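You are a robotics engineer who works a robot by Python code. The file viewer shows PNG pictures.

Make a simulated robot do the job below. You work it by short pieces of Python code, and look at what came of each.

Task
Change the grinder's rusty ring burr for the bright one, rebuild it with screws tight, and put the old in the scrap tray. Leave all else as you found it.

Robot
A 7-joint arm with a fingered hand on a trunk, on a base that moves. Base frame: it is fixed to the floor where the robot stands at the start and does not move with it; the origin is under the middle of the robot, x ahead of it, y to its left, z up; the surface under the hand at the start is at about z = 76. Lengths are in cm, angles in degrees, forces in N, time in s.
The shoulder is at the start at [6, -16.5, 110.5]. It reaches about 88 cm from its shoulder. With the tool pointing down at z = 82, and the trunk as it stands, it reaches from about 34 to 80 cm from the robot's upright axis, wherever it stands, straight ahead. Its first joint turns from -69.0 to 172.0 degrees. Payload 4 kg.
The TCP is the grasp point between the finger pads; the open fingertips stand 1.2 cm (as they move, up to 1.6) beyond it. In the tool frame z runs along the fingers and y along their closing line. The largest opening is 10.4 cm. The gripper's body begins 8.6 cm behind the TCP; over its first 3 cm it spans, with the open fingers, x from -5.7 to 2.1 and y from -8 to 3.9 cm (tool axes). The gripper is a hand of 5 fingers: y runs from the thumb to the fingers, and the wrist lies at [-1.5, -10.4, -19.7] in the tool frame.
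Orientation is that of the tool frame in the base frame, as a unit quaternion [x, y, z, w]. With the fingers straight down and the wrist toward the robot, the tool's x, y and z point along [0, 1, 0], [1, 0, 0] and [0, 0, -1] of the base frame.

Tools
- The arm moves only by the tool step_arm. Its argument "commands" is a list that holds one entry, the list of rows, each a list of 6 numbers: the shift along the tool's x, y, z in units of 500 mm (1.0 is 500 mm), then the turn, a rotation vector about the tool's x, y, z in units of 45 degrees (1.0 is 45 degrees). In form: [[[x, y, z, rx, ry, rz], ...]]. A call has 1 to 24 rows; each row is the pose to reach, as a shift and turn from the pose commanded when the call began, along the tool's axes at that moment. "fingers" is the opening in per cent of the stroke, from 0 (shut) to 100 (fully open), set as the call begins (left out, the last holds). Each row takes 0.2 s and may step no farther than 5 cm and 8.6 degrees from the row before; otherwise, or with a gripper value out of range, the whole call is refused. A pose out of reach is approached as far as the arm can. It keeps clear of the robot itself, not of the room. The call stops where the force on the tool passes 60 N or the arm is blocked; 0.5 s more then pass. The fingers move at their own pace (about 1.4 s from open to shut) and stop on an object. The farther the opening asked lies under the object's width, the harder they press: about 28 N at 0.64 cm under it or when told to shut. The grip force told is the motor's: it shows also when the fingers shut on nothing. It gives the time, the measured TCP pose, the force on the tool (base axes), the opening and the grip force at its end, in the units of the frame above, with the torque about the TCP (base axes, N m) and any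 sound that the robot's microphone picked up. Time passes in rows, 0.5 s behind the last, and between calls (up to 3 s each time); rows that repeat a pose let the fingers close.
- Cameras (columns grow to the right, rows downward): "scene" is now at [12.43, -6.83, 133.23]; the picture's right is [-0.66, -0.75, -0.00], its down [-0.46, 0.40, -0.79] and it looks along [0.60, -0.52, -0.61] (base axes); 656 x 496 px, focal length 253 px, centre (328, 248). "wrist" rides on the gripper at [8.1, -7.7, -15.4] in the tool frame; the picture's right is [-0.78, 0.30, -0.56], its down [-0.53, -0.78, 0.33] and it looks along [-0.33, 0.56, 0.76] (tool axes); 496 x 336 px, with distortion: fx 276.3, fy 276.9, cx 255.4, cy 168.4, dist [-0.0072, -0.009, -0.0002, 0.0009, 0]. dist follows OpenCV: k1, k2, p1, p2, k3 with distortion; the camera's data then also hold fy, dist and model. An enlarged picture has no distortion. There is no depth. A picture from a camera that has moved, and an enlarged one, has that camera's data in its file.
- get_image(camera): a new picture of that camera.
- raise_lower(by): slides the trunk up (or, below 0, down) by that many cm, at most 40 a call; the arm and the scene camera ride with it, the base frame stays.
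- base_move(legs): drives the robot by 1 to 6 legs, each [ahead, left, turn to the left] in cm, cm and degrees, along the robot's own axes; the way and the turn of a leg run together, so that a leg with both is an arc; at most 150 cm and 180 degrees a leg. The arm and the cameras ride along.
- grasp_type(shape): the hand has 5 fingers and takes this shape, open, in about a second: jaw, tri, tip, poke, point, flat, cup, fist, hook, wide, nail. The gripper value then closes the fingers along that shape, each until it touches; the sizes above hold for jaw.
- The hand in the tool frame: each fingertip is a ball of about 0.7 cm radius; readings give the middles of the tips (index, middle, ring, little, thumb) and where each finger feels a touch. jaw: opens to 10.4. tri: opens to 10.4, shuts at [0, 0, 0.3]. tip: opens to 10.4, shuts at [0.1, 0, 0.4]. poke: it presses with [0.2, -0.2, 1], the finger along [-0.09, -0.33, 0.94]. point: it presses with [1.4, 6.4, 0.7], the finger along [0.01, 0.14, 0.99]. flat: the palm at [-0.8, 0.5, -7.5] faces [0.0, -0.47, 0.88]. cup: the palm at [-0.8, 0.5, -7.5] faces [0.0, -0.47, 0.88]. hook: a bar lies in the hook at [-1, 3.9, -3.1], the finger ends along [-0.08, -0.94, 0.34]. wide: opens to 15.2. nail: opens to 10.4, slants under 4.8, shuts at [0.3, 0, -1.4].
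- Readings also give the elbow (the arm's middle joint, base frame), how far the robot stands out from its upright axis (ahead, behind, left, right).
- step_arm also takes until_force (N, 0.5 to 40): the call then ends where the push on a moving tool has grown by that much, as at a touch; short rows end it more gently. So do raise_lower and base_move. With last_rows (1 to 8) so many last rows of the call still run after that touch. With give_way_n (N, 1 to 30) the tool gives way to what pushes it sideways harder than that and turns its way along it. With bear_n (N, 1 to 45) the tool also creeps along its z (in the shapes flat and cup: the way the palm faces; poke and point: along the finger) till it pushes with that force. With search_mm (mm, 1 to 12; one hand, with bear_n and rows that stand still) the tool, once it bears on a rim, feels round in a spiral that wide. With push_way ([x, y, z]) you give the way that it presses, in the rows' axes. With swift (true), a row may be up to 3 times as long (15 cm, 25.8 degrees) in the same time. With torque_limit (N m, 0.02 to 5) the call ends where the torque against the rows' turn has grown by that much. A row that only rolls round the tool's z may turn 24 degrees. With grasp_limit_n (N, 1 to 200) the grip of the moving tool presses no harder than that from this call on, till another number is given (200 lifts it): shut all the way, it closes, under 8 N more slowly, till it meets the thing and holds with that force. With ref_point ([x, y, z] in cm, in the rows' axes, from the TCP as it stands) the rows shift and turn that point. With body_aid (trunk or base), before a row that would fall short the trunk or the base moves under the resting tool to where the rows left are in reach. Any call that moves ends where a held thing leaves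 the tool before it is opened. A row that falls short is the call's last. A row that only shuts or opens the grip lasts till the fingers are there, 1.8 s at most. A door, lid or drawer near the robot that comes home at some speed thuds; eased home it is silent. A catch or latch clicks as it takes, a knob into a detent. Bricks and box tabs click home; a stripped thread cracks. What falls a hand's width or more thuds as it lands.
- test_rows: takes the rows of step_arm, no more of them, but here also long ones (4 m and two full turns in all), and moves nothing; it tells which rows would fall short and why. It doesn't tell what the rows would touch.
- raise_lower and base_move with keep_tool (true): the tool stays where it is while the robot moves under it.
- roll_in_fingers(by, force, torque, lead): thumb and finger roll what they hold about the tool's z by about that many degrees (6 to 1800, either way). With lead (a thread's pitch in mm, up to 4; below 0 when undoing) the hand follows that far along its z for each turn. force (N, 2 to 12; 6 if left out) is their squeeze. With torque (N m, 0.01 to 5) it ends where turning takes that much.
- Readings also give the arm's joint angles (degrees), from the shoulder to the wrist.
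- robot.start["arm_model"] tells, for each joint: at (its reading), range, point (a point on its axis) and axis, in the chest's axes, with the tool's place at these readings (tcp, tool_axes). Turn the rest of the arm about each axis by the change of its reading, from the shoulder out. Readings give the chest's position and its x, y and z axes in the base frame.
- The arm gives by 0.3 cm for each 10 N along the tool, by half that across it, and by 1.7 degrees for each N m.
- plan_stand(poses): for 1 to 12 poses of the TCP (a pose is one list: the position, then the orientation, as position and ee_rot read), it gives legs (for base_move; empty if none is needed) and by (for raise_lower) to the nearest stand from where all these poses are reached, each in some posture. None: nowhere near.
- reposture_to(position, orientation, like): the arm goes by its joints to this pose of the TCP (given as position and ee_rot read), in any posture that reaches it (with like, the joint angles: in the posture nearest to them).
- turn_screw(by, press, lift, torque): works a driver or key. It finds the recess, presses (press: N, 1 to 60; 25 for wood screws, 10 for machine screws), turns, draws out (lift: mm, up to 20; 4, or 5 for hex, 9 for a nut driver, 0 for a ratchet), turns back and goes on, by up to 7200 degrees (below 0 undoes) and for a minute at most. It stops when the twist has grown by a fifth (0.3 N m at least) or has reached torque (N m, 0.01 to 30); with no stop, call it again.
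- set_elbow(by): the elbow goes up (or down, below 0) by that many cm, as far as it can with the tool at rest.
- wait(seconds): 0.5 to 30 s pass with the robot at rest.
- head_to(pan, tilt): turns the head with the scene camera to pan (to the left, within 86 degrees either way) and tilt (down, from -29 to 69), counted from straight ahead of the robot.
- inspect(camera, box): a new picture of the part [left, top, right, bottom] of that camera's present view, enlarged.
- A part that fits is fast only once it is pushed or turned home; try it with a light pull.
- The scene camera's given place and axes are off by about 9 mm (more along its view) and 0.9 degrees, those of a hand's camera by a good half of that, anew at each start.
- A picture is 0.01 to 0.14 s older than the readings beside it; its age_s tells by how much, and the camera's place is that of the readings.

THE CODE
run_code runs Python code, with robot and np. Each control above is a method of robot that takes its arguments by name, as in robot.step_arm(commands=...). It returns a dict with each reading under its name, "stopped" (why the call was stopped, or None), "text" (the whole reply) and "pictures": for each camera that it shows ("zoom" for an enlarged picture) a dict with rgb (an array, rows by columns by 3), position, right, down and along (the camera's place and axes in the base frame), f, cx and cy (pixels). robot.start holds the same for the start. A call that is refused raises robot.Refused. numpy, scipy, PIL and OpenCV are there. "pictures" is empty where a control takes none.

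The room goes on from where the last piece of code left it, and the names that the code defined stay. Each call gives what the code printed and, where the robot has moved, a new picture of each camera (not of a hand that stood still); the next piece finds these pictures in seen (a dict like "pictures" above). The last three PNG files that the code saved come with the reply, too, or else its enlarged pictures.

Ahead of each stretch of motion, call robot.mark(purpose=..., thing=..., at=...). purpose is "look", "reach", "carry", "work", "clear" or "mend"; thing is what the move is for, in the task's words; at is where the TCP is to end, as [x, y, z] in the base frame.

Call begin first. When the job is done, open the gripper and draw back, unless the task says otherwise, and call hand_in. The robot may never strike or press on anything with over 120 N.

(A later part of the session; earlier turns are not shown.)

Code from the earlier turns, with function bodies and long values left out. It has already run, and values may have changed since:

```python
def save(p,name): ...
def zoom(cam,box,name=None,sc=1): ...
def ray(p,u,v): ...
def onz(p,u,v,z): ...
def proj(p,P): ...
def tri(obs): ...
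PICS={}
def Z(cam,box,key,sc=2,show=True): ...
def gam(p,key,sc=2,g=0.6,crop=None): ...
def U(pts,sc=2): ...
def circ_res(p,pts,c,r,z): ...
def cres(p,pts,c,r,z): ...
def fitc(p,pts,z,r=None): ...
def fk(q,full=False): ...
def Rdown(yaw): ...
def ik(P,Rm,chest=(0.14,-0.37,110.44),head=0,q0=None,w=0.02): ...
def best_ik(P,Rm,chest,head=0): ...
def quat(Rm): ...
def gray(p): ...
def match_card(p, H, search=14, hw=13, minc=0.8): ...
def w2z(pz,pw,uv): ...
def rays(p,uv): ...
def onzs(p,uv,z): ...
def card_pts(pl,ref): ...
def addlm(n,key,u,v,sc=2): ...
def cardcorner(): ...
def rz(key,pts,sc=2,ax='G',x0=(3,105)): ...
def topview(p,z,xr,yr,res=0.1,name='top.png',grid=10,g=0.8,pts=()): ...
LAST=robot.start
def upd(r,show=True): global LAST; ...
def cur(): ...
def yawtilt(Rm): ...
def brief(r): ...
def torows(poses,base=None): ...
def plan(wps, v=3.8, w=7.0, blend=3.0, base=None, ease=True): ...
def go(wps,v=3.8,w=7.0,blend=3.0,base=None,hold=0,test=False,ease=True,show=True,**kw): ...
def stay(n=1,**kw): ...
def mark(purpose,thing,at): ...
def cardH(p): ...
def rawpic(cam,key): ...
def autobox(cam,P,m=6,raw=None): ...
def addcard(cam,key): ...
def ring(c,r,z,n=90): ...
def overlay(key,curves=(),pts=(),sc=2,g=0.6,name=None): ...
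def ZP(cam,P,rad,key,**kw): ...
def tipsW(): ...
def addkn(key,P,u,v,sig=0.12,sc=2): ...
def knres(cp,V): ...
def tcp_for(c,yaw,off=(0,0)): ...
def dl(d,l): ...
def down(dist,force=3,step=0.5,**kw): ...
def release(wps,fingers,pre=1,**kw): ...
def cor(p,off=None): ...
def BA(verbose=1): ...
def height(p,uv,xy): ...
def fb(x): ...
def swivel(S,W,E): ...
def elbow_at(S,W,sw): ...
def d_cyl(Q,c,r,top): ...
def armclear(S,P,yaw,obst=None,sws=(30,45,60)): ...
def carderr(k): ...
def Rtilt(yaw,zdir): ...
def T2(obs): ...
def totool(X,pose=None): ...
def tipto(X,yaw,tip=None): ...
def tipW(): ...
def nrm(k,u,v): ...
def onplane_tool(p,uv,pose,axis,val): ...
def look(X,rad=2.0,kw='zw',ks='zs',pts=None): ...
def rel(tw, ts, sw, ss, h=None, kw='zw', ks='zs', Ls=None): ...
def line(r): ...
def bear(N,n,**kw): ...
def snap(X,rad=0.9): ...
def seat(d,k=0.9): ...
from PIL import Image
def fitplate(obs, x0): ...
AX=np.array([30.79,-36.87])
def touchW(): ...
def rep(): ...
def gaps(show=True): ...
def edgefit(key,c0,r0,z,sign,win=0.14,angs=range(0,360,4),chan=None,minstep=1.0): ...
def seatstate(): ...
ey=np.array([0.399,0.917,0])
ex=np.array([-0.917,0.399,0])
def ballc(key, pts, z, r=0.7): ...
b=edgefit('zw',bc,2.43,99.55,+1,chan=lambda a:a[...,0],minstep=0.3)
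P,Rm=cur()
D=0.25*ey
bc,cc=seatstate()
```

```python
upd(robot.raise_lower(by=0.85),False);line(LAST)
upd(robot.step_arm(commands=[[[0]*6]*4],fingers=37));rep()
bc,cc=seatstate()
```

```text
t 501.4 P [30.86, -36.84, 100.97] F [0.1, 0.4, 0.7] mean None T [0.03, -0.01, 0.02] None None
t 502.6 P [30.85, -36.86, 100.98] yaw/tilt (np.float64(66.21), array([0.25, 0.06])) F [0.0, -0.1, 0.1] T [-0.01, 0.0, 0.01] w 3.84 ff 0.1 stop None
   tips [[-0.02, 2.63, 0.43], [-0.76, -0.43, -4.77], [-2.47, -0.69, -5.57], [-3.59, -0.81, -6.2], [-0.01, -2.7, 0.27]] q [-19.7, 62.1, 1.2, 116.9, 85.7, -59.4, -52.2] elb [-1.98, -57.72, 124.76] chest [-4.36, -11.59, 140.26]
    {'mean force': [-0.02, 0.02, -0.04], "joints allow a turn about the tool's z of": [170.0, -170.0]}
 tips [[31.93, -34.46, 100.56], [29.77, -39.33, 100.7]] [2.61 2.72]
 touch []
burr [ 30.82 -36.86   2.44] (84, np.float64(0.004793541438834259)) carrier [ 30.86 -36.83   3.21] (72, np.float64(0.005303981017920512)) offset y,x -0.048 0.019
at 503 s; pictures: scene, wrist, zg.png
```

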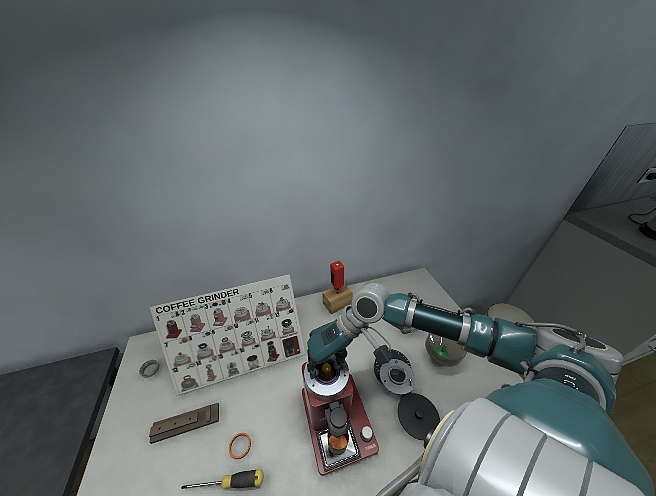

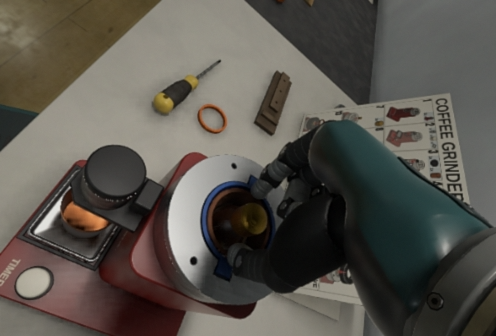

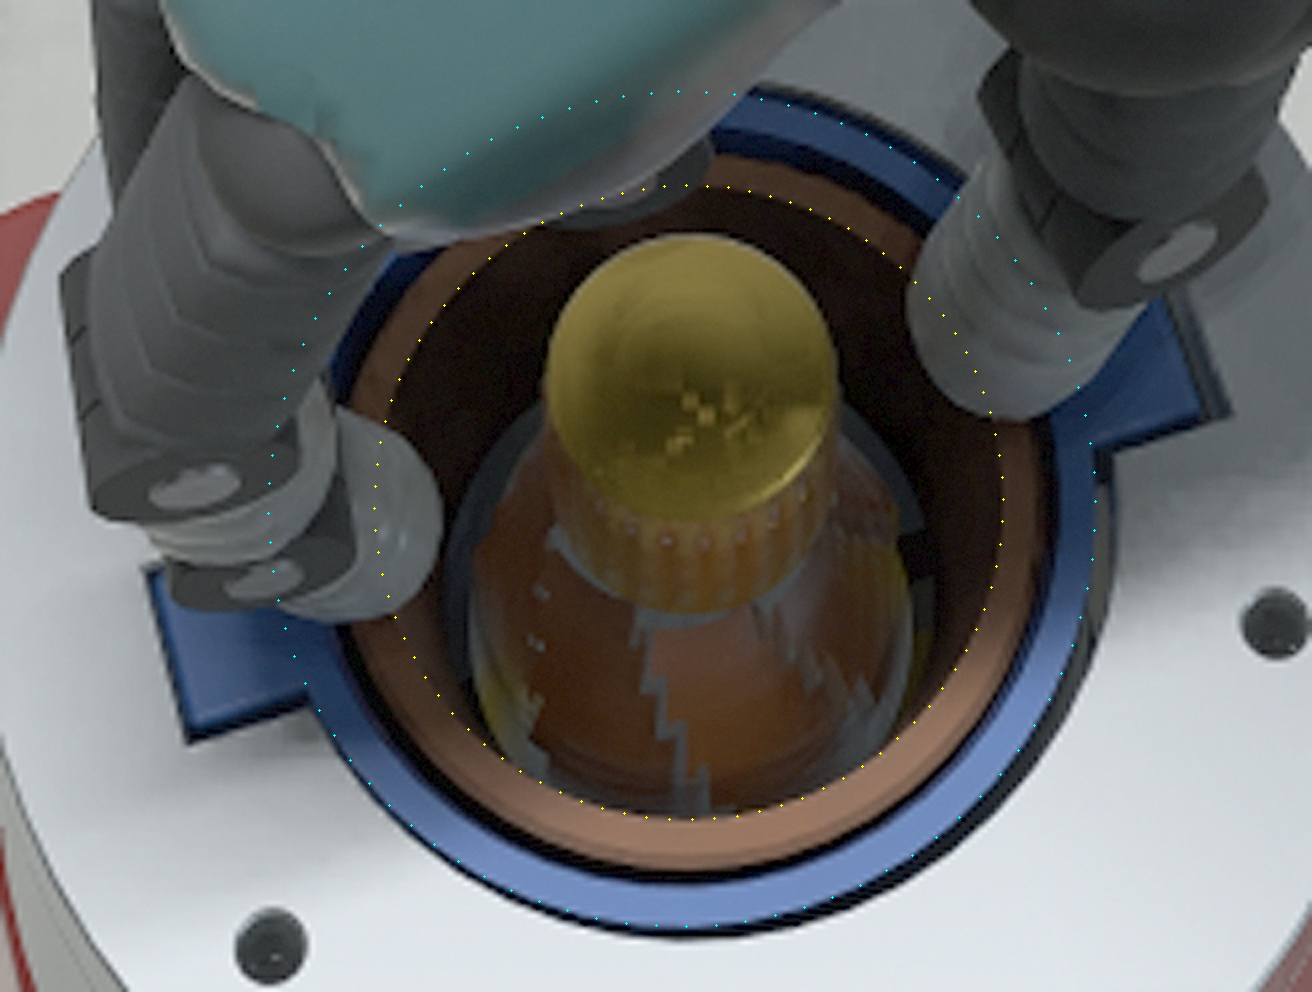

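```python
for nm,pts in (('index',[(443,520),(432,470),(402,433),(428,578),(395,610),(355,622)]),('thumb',[(906,310),(915,358),(950,402),(1008,419),(1053,407)])):
    c,e=ballc('zg',pts,100.65);print(nm,c,round(e,3),'y',round((c-cc)@ey[:2],3),'x',round((c-cc)@ex[:2],3))
# at 500.5 s: thumb nail still on the carrier, index nail at the burr's inner edge
T=tipsW()
ZP('wrist',T[4]-[0,0,0.6],1.3,'zt');overlay('zt',g=0.45)
ZP('wrist',T[0]-[0,0,0.6],1.3,'zi');overlay('zi',g=0.45)
```

```text
index [ 31.95 -34.45] 0.008 y 2.609 x -0.054
thumb [ 29.86 -39.21] 0.03 y -2.588 x -0.037
at 503 s; pictures: zt.png, zi.png
```

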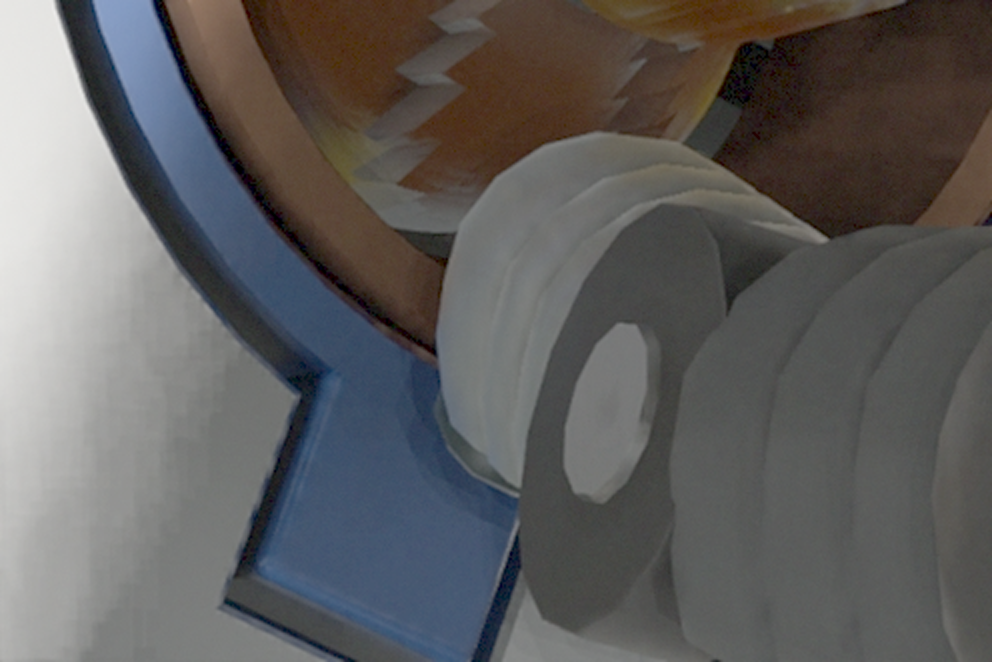

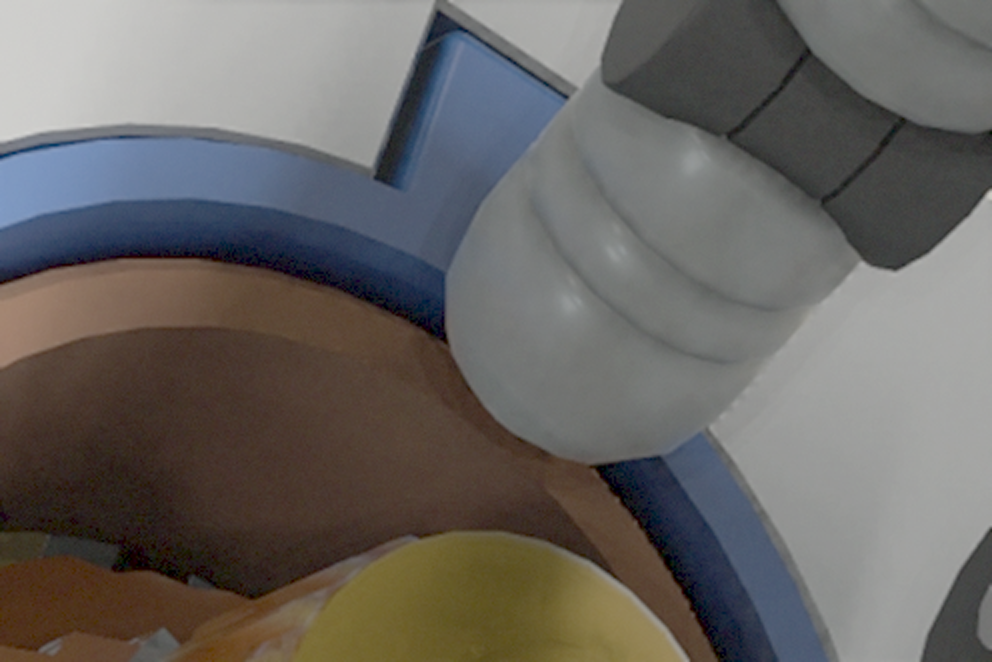

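```python
ZP('scene',np.array([*AX,100.0]),5.0,'a1')
ZP('wrist',np.array([*AX,100.0]),5.0,'a2')
overlay('a1');overlay('a2')
print(PICS['a1']['position'],PICS['a2']['position'])
```

```text
[  7.87 -17.98 163.07] [ 20.38 -40.62 116.44]
at 503 s; pictures: a1.png, a2.png
```

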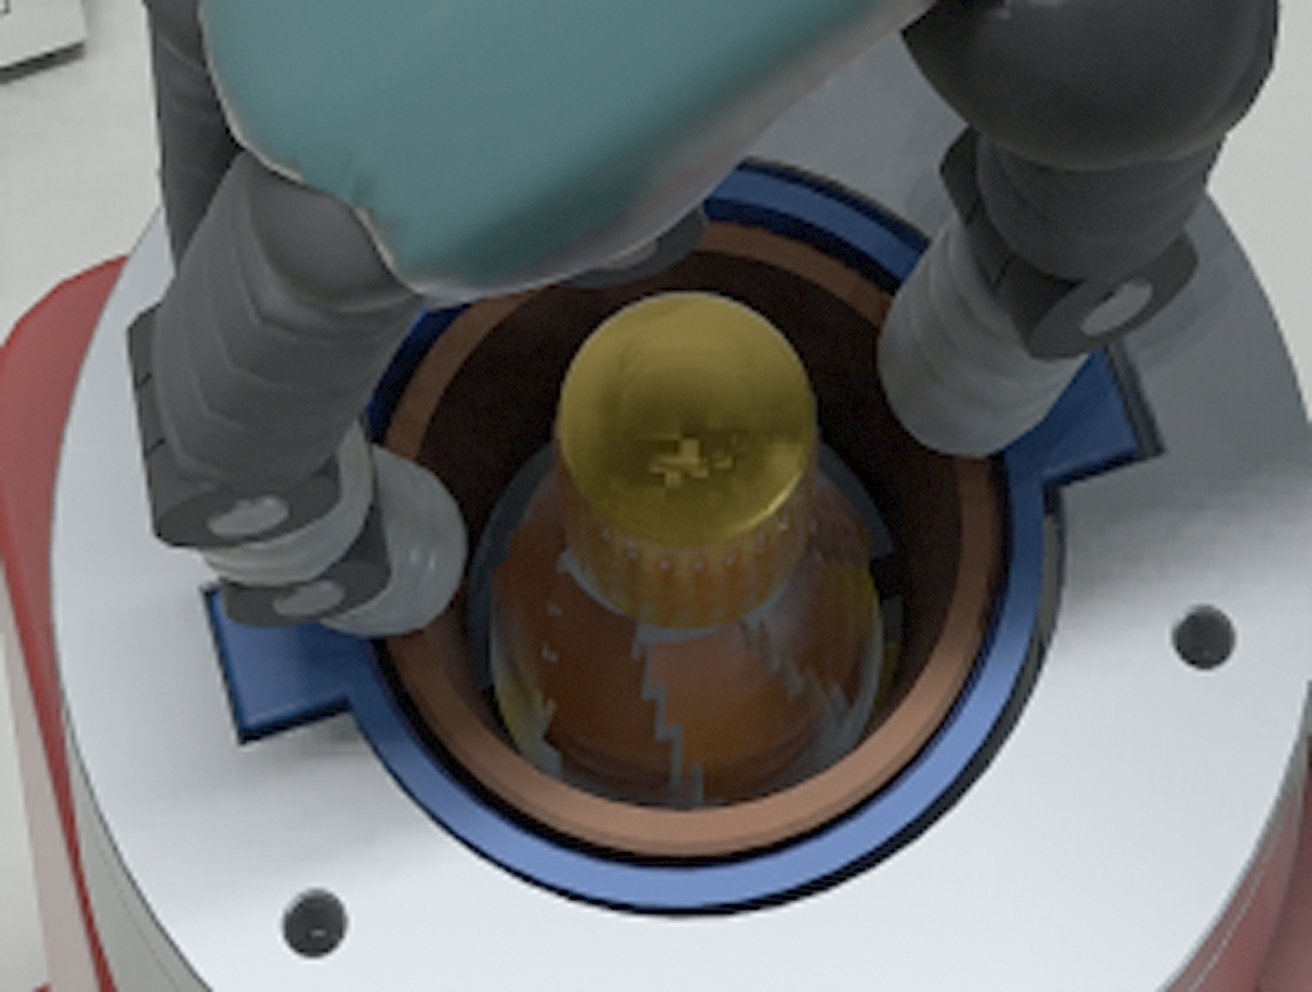

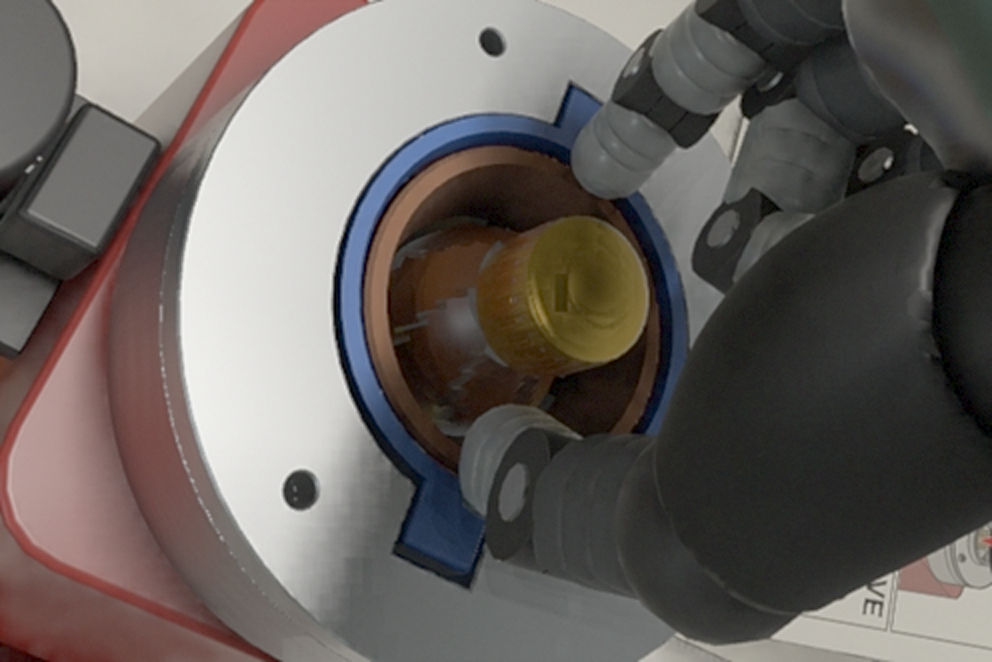

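```python
p=robot.get_image(camera='scene')['pictures']['scene']
Image.fromarray(np.asarray(p['rgb']).astype(np.uint8)).resize((1312,992),Image.BICUBIC).save('a0.png')
ZP('scene',np.array([60,-24,89.0]),22,'a1');overlay('a1')
```

```text
at 503 s; pictures: a0.png, a1.png
```

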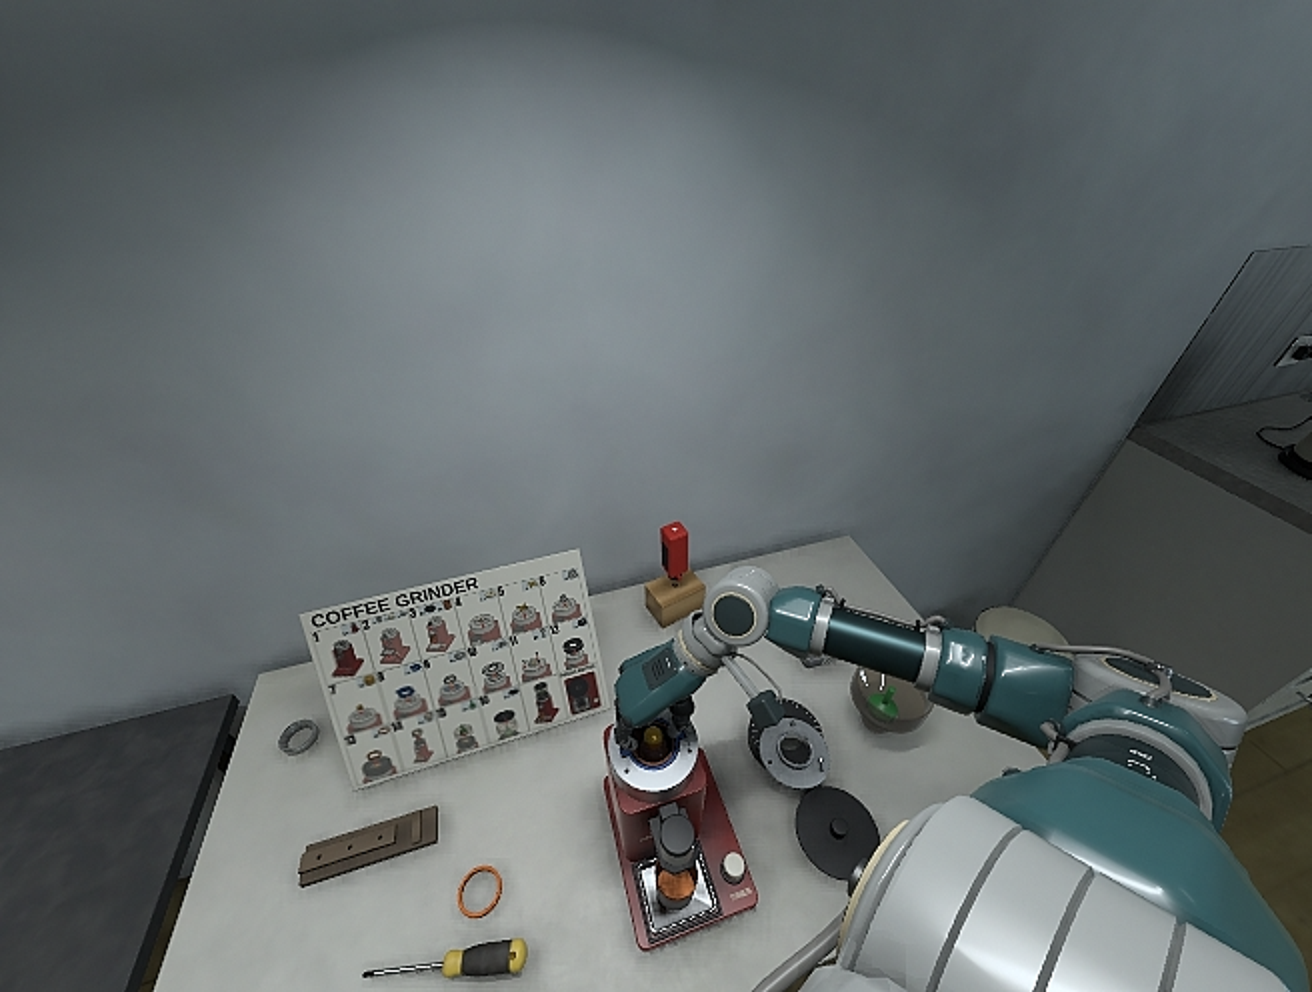

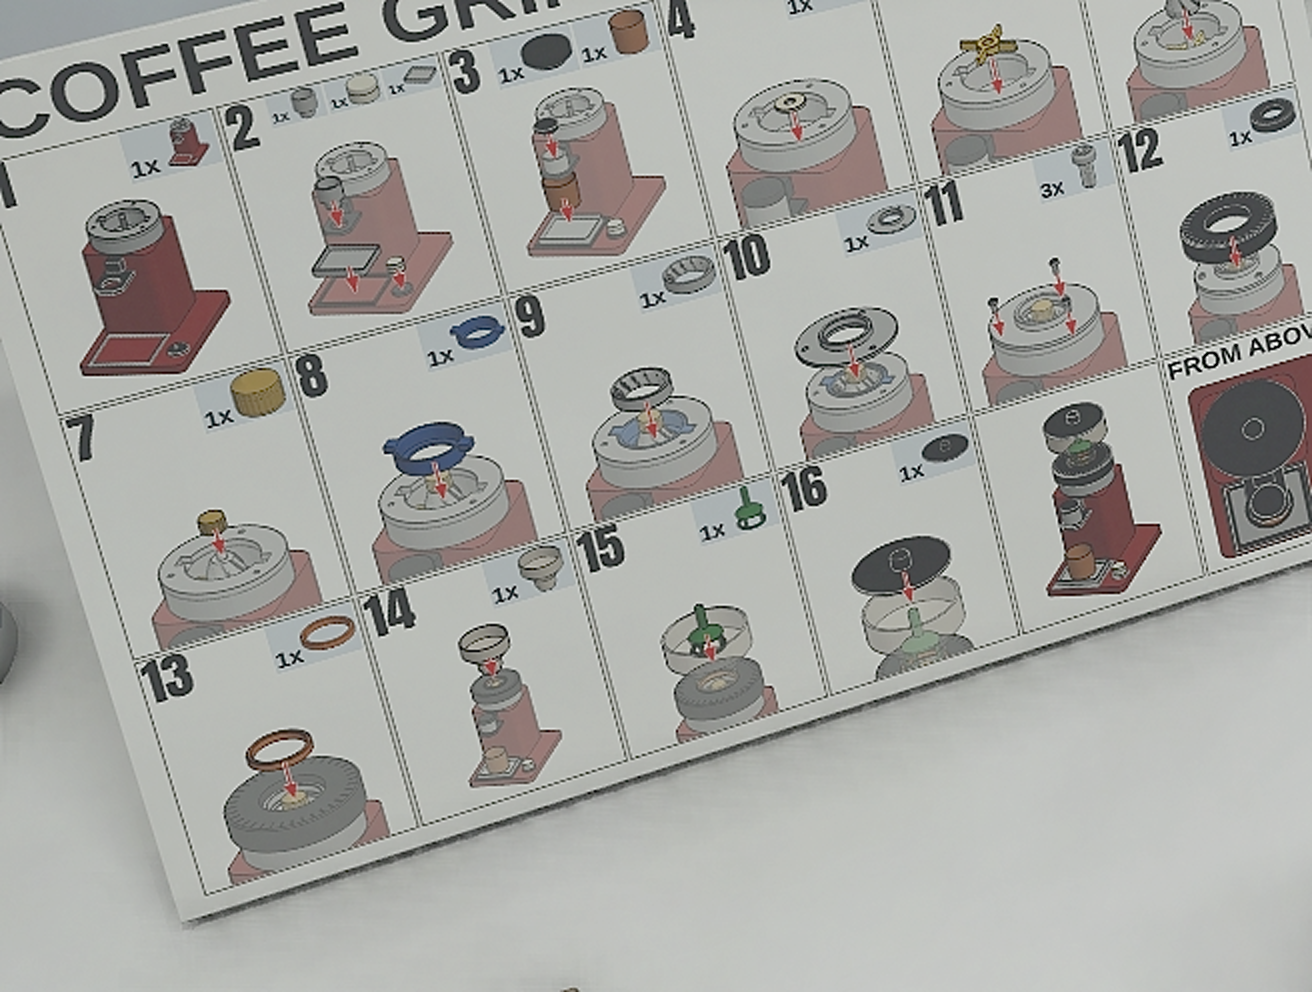

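```python
mark('reach','rusty ring burr',[30.85,-36.86,100.3])
stay(3,fingers=36,grasp_limit_n=6)
rep()
r=upd(robot.raise_lower(by=-0.7,until_force=14),False);line(r);rep()
print(LAST['fingertips'],LAST['gripper_width'])
seatstate()
```

```text
t 503.4 P [30.85, -36.86, 100.98] yaw/tilt (np.float64(66.21), array([0.25, 0.06])) F [0.3, 0.5, 0.3] T [-0.03, -0.03, 0.0] w 3.84 ff 0.0 stop None
   tips [[-0.02, 2.63, 0.43], [-0.76, -0.43, -4.77], [-2.47, -0.69, -5.57], [-3.59, -0.81, -6.2], [0.0, -2.58, 0.29]] q [-19.7, 62.0, 1.2, 116.9, 85.7, -59.4, -52.2] elb [-1.98, -57.72, 124.76] chest [-4.36, -11.59, 140.26]
    {'mean force': [0.18, -0.08, 0.22], "joints allow a turn about the tool's z of": [170.0, -170.0]}
 tips [[31.93, -34.46, 100.56], [29.81, -39.22, 100.68]] [2.61 2.6 ]
 touch []
  t 504.6 P [30.94, -36.87, 100.61] F [0.9, 0.4, 6.4] mean None T [-0.07, 0.06, 0.03] None None
 tips [[31.95, -34.55, 100.2], [29.9, -39.23, 100.31]] [2.54 2.58]
 touch [([31.87, -34.33, 99.54], np.float64(2.71)), ([29.62, -39.43, 99.49], np.float64(2.87))]
[[0.01, 2.53, 0.42], [-0.76, -0.43, -4.77], [-2.47, -0.69, -5.57], [-3.59, -0.81, -6.2], [0.0, -2.58, 0.29]] 3.64
burr [ 30.84 -36.81   2.44] (80, np.float64(0.005017382300267936)) carrier [ 30.86 -36.82   3.21] (67, np.float64(0.005112590917303095)) offset y,x -0.006 0.023
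at 505 s; pictures: scene, wrist, zg.png
```

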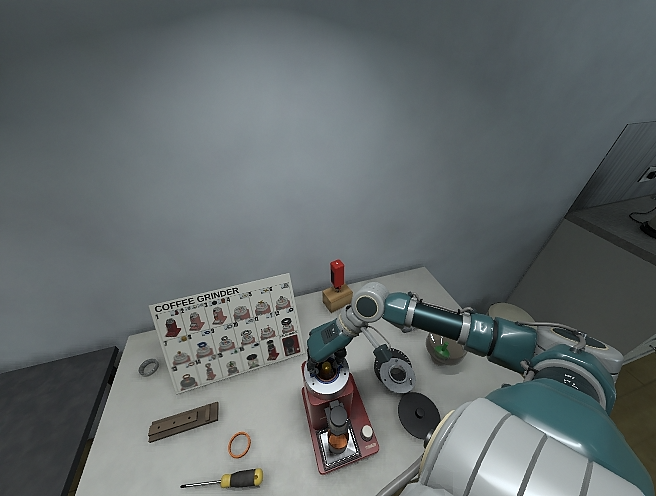

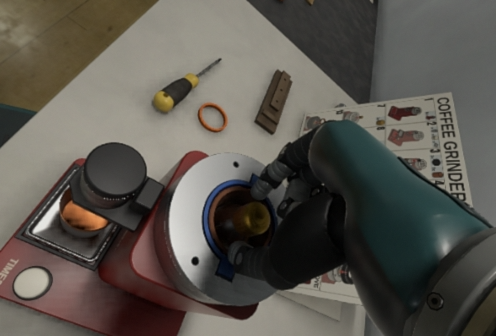

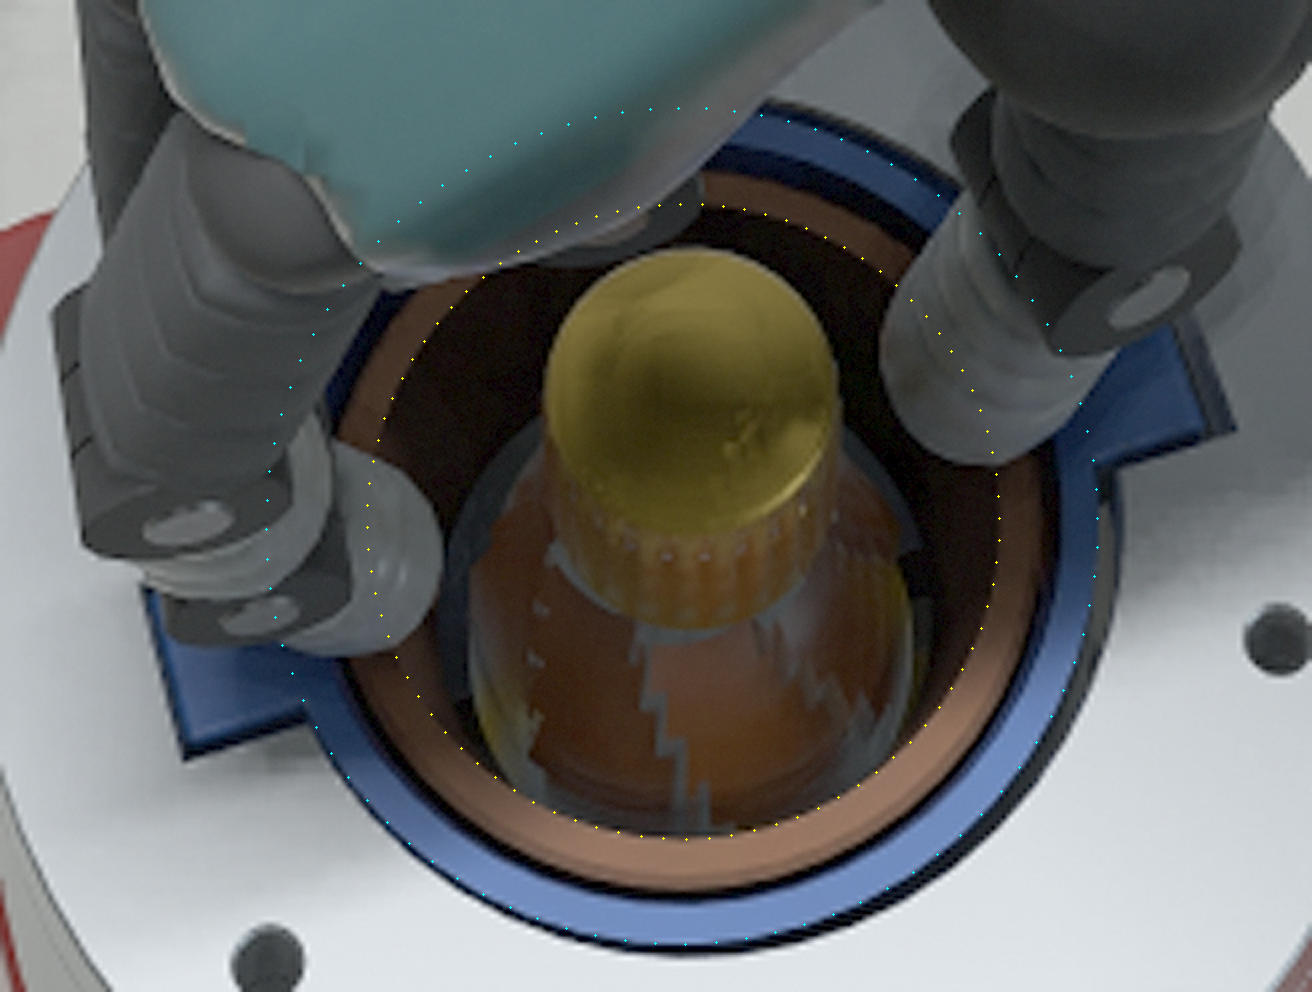

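```python
mark('work','rusty ring burr',[30.9,-36.87,100.55])
r=upd(robot.raise_lower(by=-0.2),False);line(r);rep()
r=stay(5,fingers=29,grasp_limit_n=5);rep()
seatstate()
```

```text
t 505.5 P [30.96, -36.83, 100.63] F [-0.4, -0.9, 11.6] mean None T [-0.02, 0.04, 0.04] None None
 tips [[31.89, -34.7, 100.23], [29.92, -39.19, 100.32]] [2.37 2.53]
 touch [([31.91, -34.27, 99.52], np.float64(2.78)), ([29.52, -39.47, 99.57], np.float64(2.95))]
t 506.9 P [31.01, -36.81, 100.61] yaw/tilt (np.float64(66.35), array([0.38, 0.15])) F [-0.2, 0.9, 10.7] T [0.0, 0.03, 0.06] w 3.36 ff 4.8 stop None
   tips [[0.01, 2.32, 0.42], [-0.74, -0.29, -5.65], [-2.49, -0.62, -6.33], [-3.58, -0.68, -6.95], [0.0, -2.58, 0.29]] q [-19.3, 62.1, 1.2, 116.8, 85.8, -59.5, -52.1] elb [-2.19, -57.72, 124.18] chest [-4.51, -11.57, 139.65]
    {'mean force': [0.24, 0.28, 11.14], 'touch': [[0.12, 2.62, 1.11], None, None, None, [0.25, -2.89, 1.1]], "joints allow a turn about the tool's z of": [170.0, -170.0]}
 tips [[31.93, -34.68, 100.2], [29.98, -39.17, 100.31]] [2.41 2.49]
 touch [([31.96, -34.36, 99.51], np.float64(2.71)), ([29.63, -39.35, 99.49], np.float64(2.8))]
burr [ 30.83 -36.81   2.44] (87, np.float64(0.004728190642555141)) carrier [ 30.85 -36.82   3.21] (66, np.float64(0.004985748362089204)) offset y,x -0.002 0.022
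at 507 s; pictures: scene, wrist, zg.png
```

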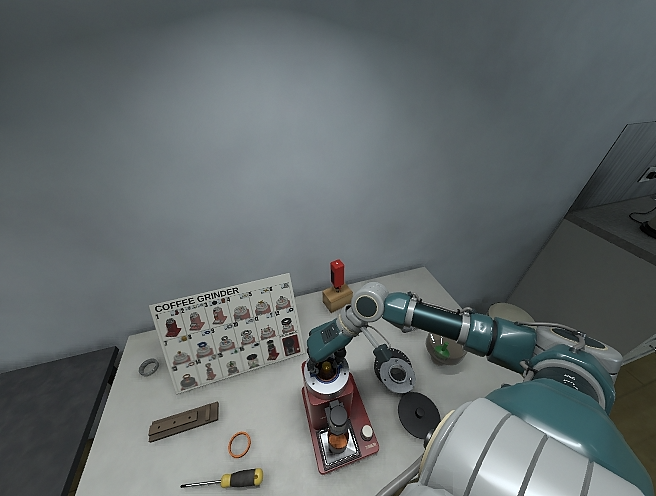

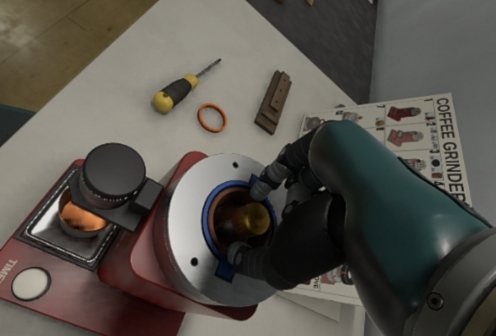

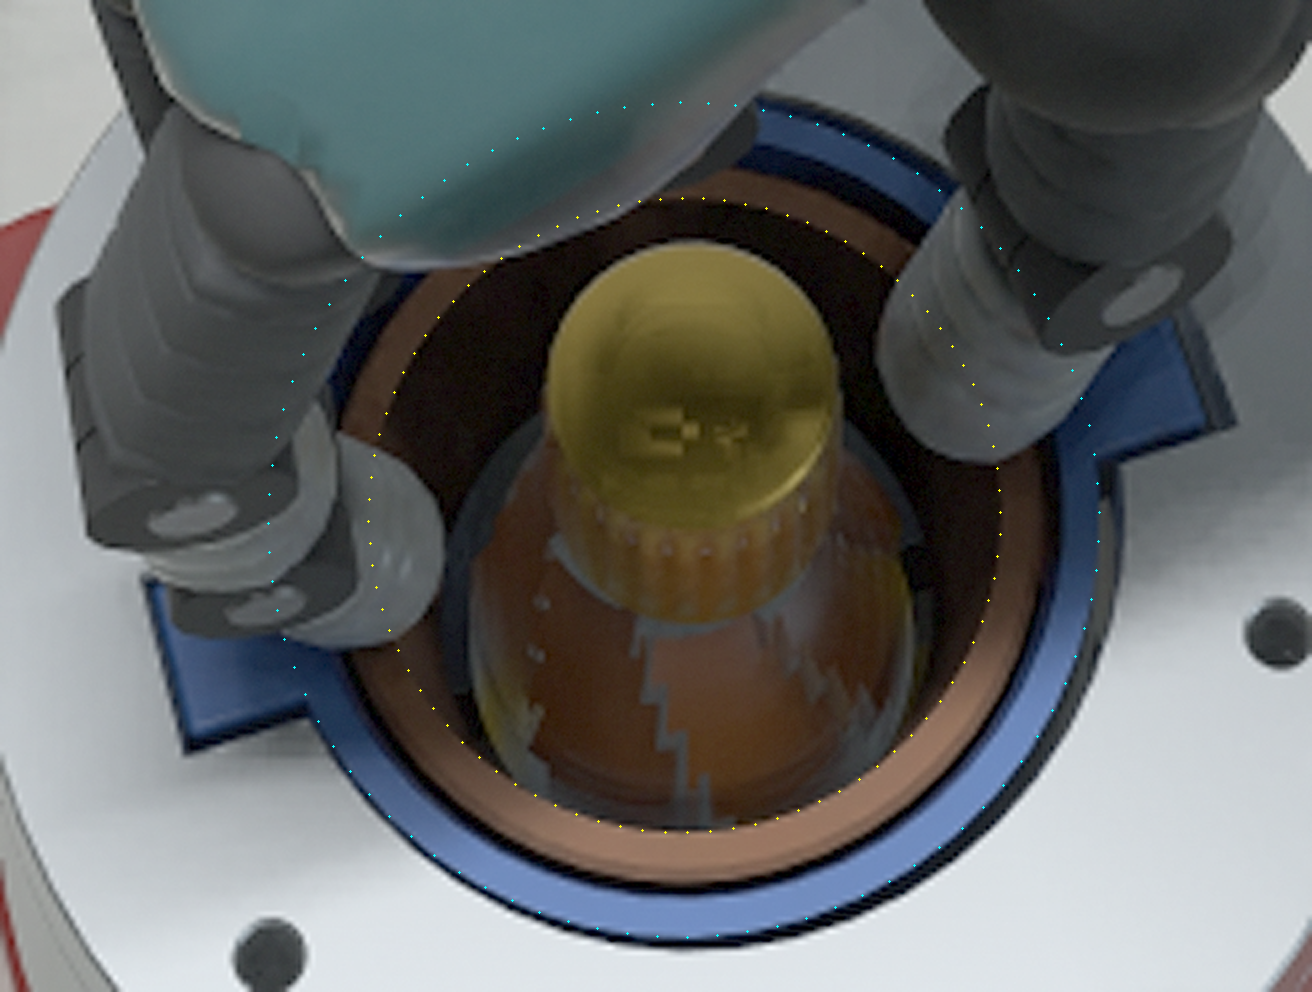

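```python
mark('carry','rusty ring burr',[31.0,-36.8,101.3])
r=upd(robot.raise_lower(by=1.0),False);line(r);rep();print(LAST['gripper_width'],LAST['finger_force'],LAST['fingertips'])
ZP('scene',np.array([*AX,100.0]),5.0,'a1')
ZP('wrist',np.array([*AX,100.0]),5.0,'a2')
overlay('a1');overlay('a2')
```

```text
t 507.8 P [30.95, -36.73, 101.05] F [0.0, 0.1, -1.7] mean None T [-0.03, 0.02, 0.0] None None
 tips [[31.88, -34.6, 100.63], [29.91, -39.09, 100.75]] [2.46 2.44]
 touch [([32.03, -34.34, 99.84], np.float64(2.76)), ([29.52, -39.28, 99.81], np.float64(2.78))]
3.35 4.5 [[0.01, 2.32, 0.42], [-0.82, -0.3, -5.74], [-2.43, -0.44, -6.44], [-3.62, -0.58, -6.89], [0.0, -2.58, 0.29]]
at 508 s; pictures: scene, wrist, a1.png, a2.png
```

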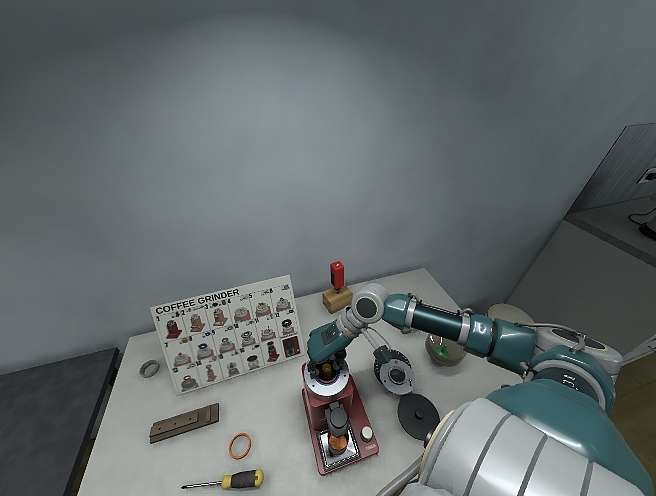

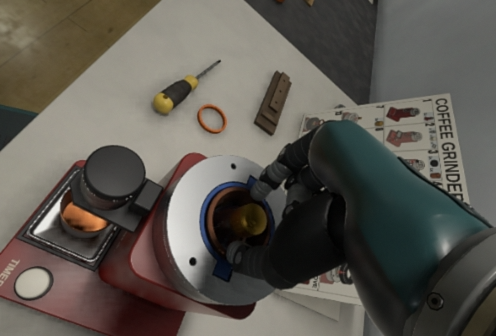

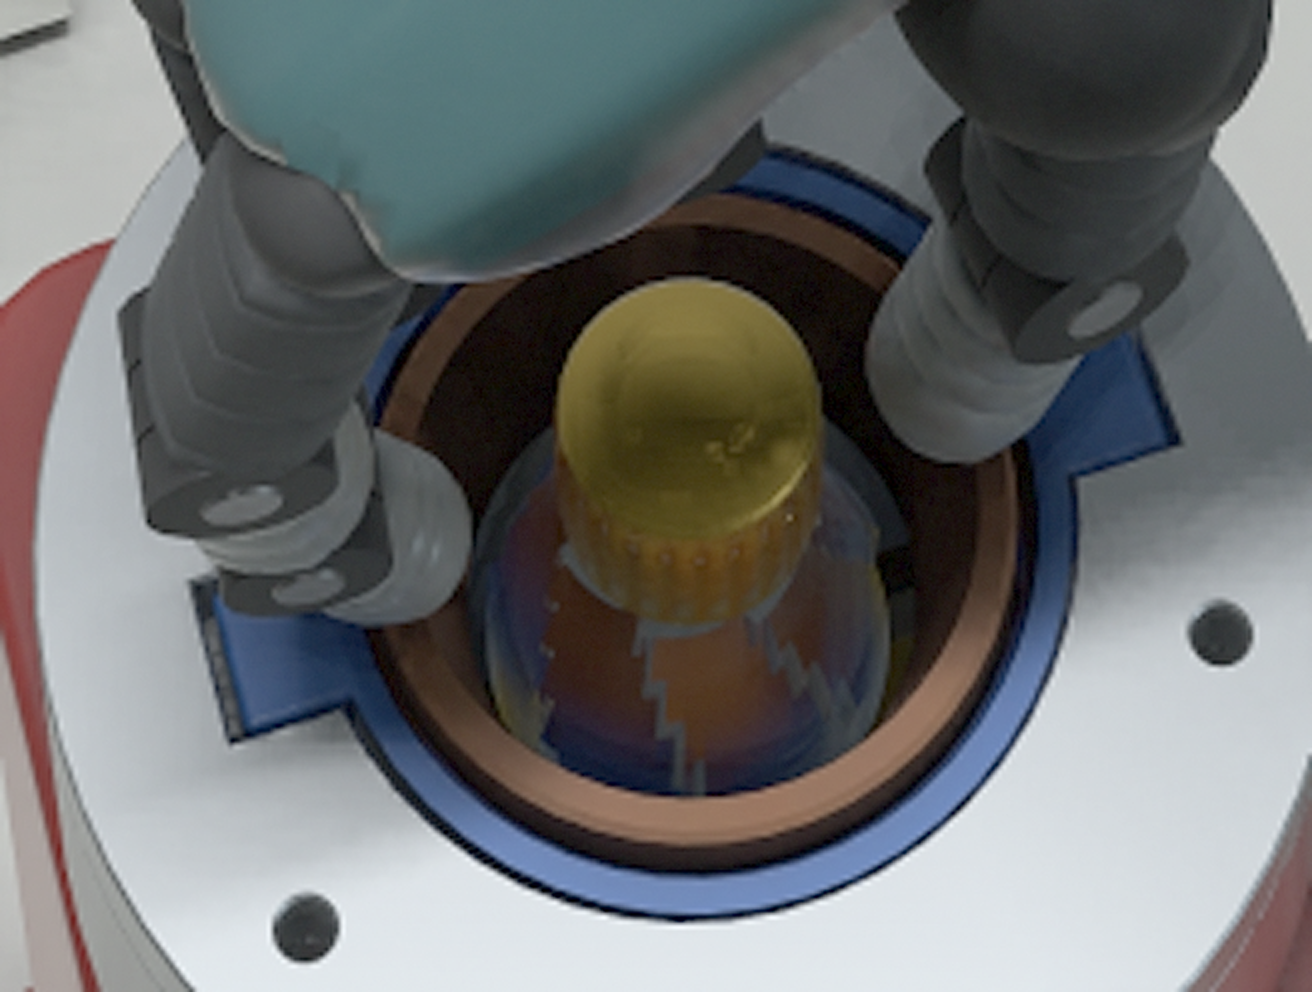

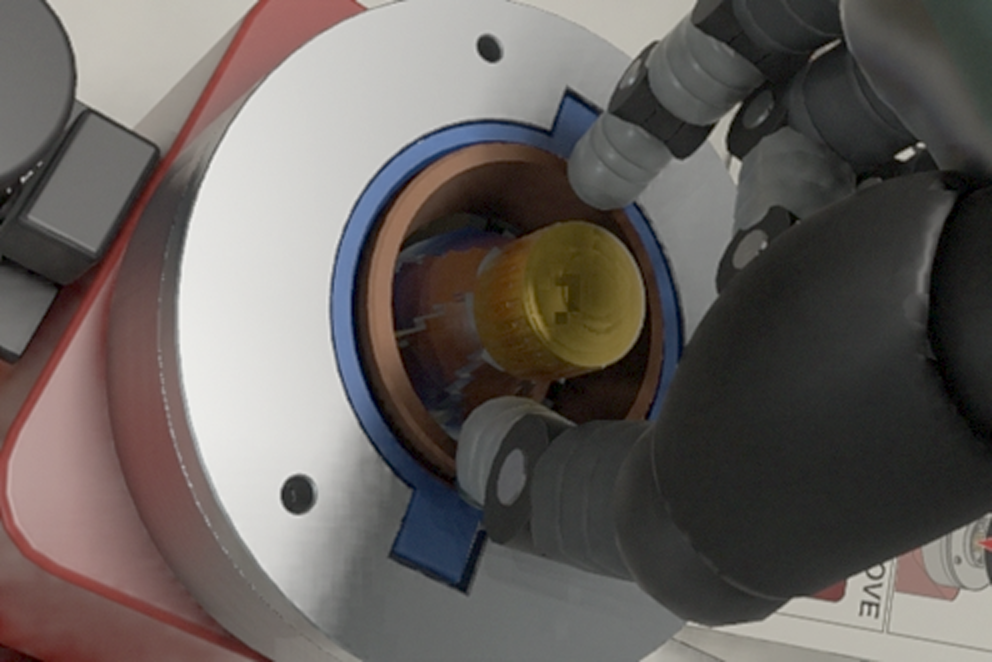

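```python
mark('carry','rusty ring burr',[30.95,-36.73,105.8])
r=upd(robot.raise_lower(by=1.0),False);line(r);print(LAST['gripper_width'],LAST['finger_force'])
if LAST['gripper_width']>3.2:
    P,Rm=cur()
    zs=[0.25,0.6,1.1,1.8,2.5,3.1,3.5,3.7]
    r=upd(robot.step_arm(commands=[torows([(P+[0,0,z],Rm) for z in zs])]),False);line(r)
print(LAST['gripper_width'],LAST['finger_force'],LAST['fingertips'],LAST.get('touch'))
P,Rm=cur()
ZP('scene',P-[0,0,2],6.0,'a1')
ZP('wrist',P-[0,0,2],6.0,'a2')
overlay('a1');overlay('a2')
```

```text
t 508.6 P [30.89, -36.81, 102.28] F [0.4, 0.3, -1.0] mean None T [0.01, -0.01, -0.02] None None
3.35 5.0
  t 510.5 P [30.89, -36.74, 105.87] F [0.0, 0.0, -1.5] mean None T [-0.01, -0.03, -0.05] None None
3.35 5.2 [[0.01, 2.32, 0.42], [-0.82, -0.3, -5.74], [-2.43, -0.44, -6.44], [-3.62, -0.58, -6.89], [0.0, -2.58, 0.29]] [[0.0, 2.65, 1.21], None, None, None, [0.25, -2.89, 1.21]]
at 511 s; pictures: scene, wrist, a1.png, a2.png
```

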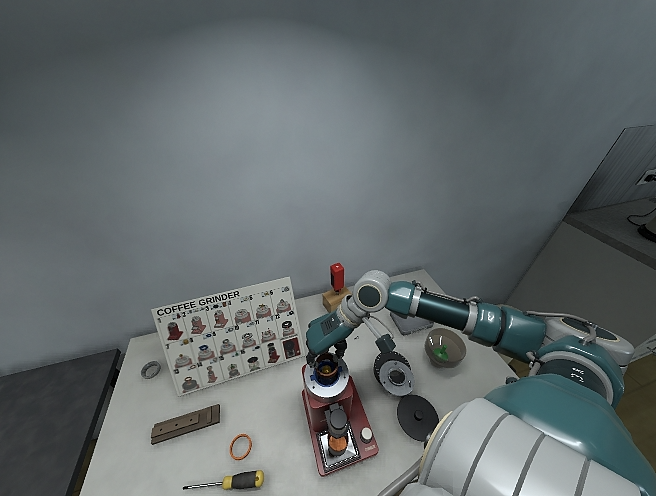

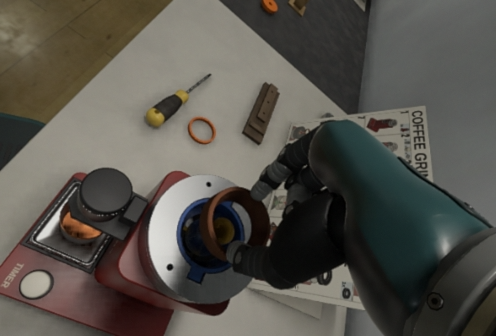

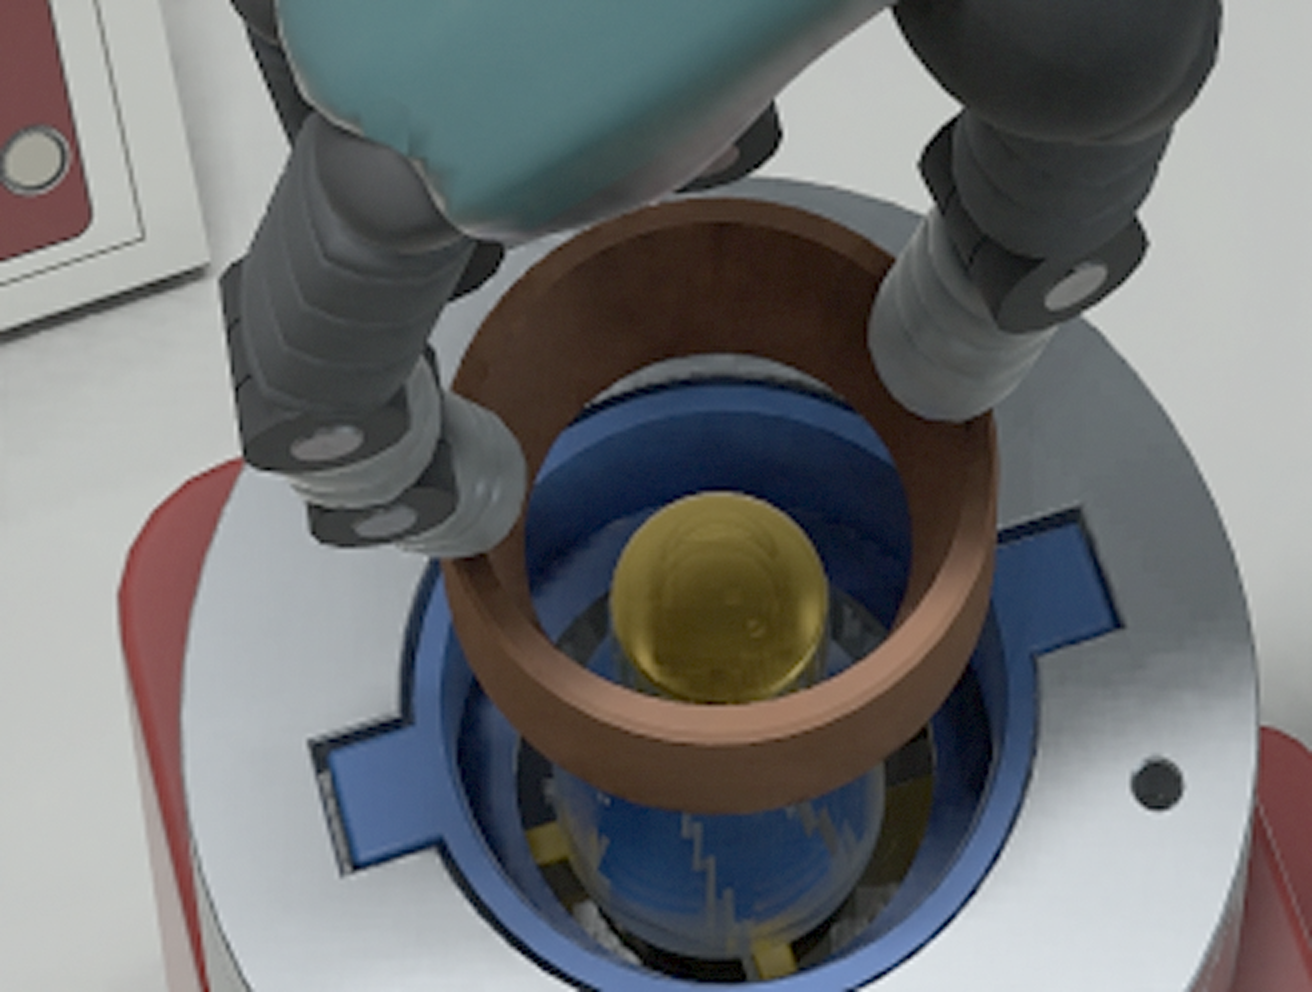

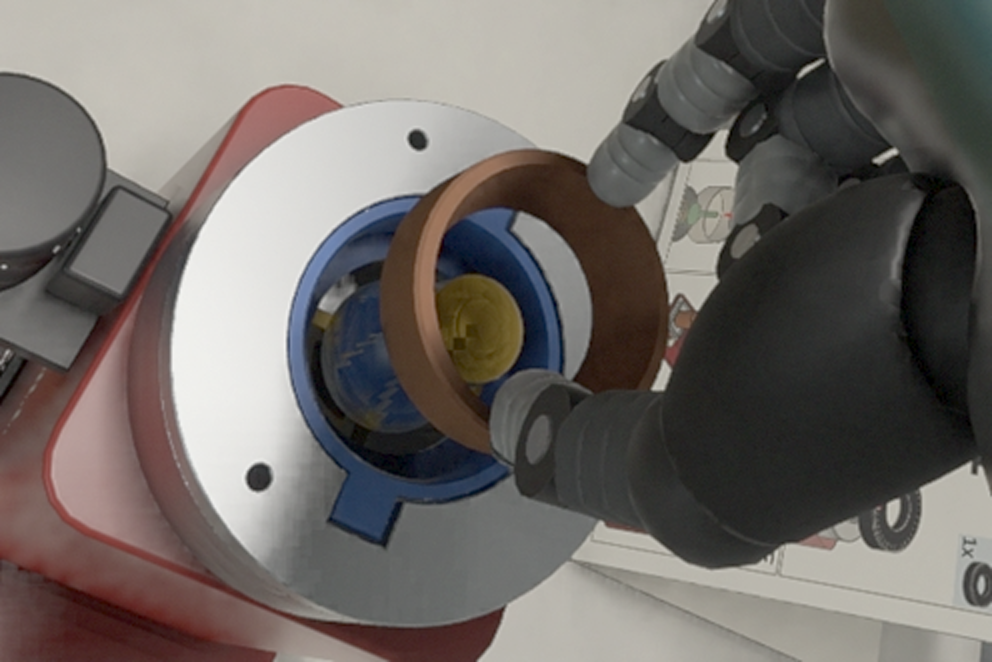

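```python
wps=[(np.array([36.5,-48,105.5]),32),(np.array([45,-69.5,89.0]),-28)]
r=go(wps,v=2.6,w=6.0,blend=6,test=True)
```

```text
19 rows: every row is in reach
fingertips at the last pose, as now bent (base frame): [[47.2, -70.8, 88.7], [44.4, -70.2, 94.8], [43.4, -71.6, 95.5], [42.8, -72.5, 96.0], [42.7, -68.4, 88.8]]
at 511 s; pictures: scene, wrist
```

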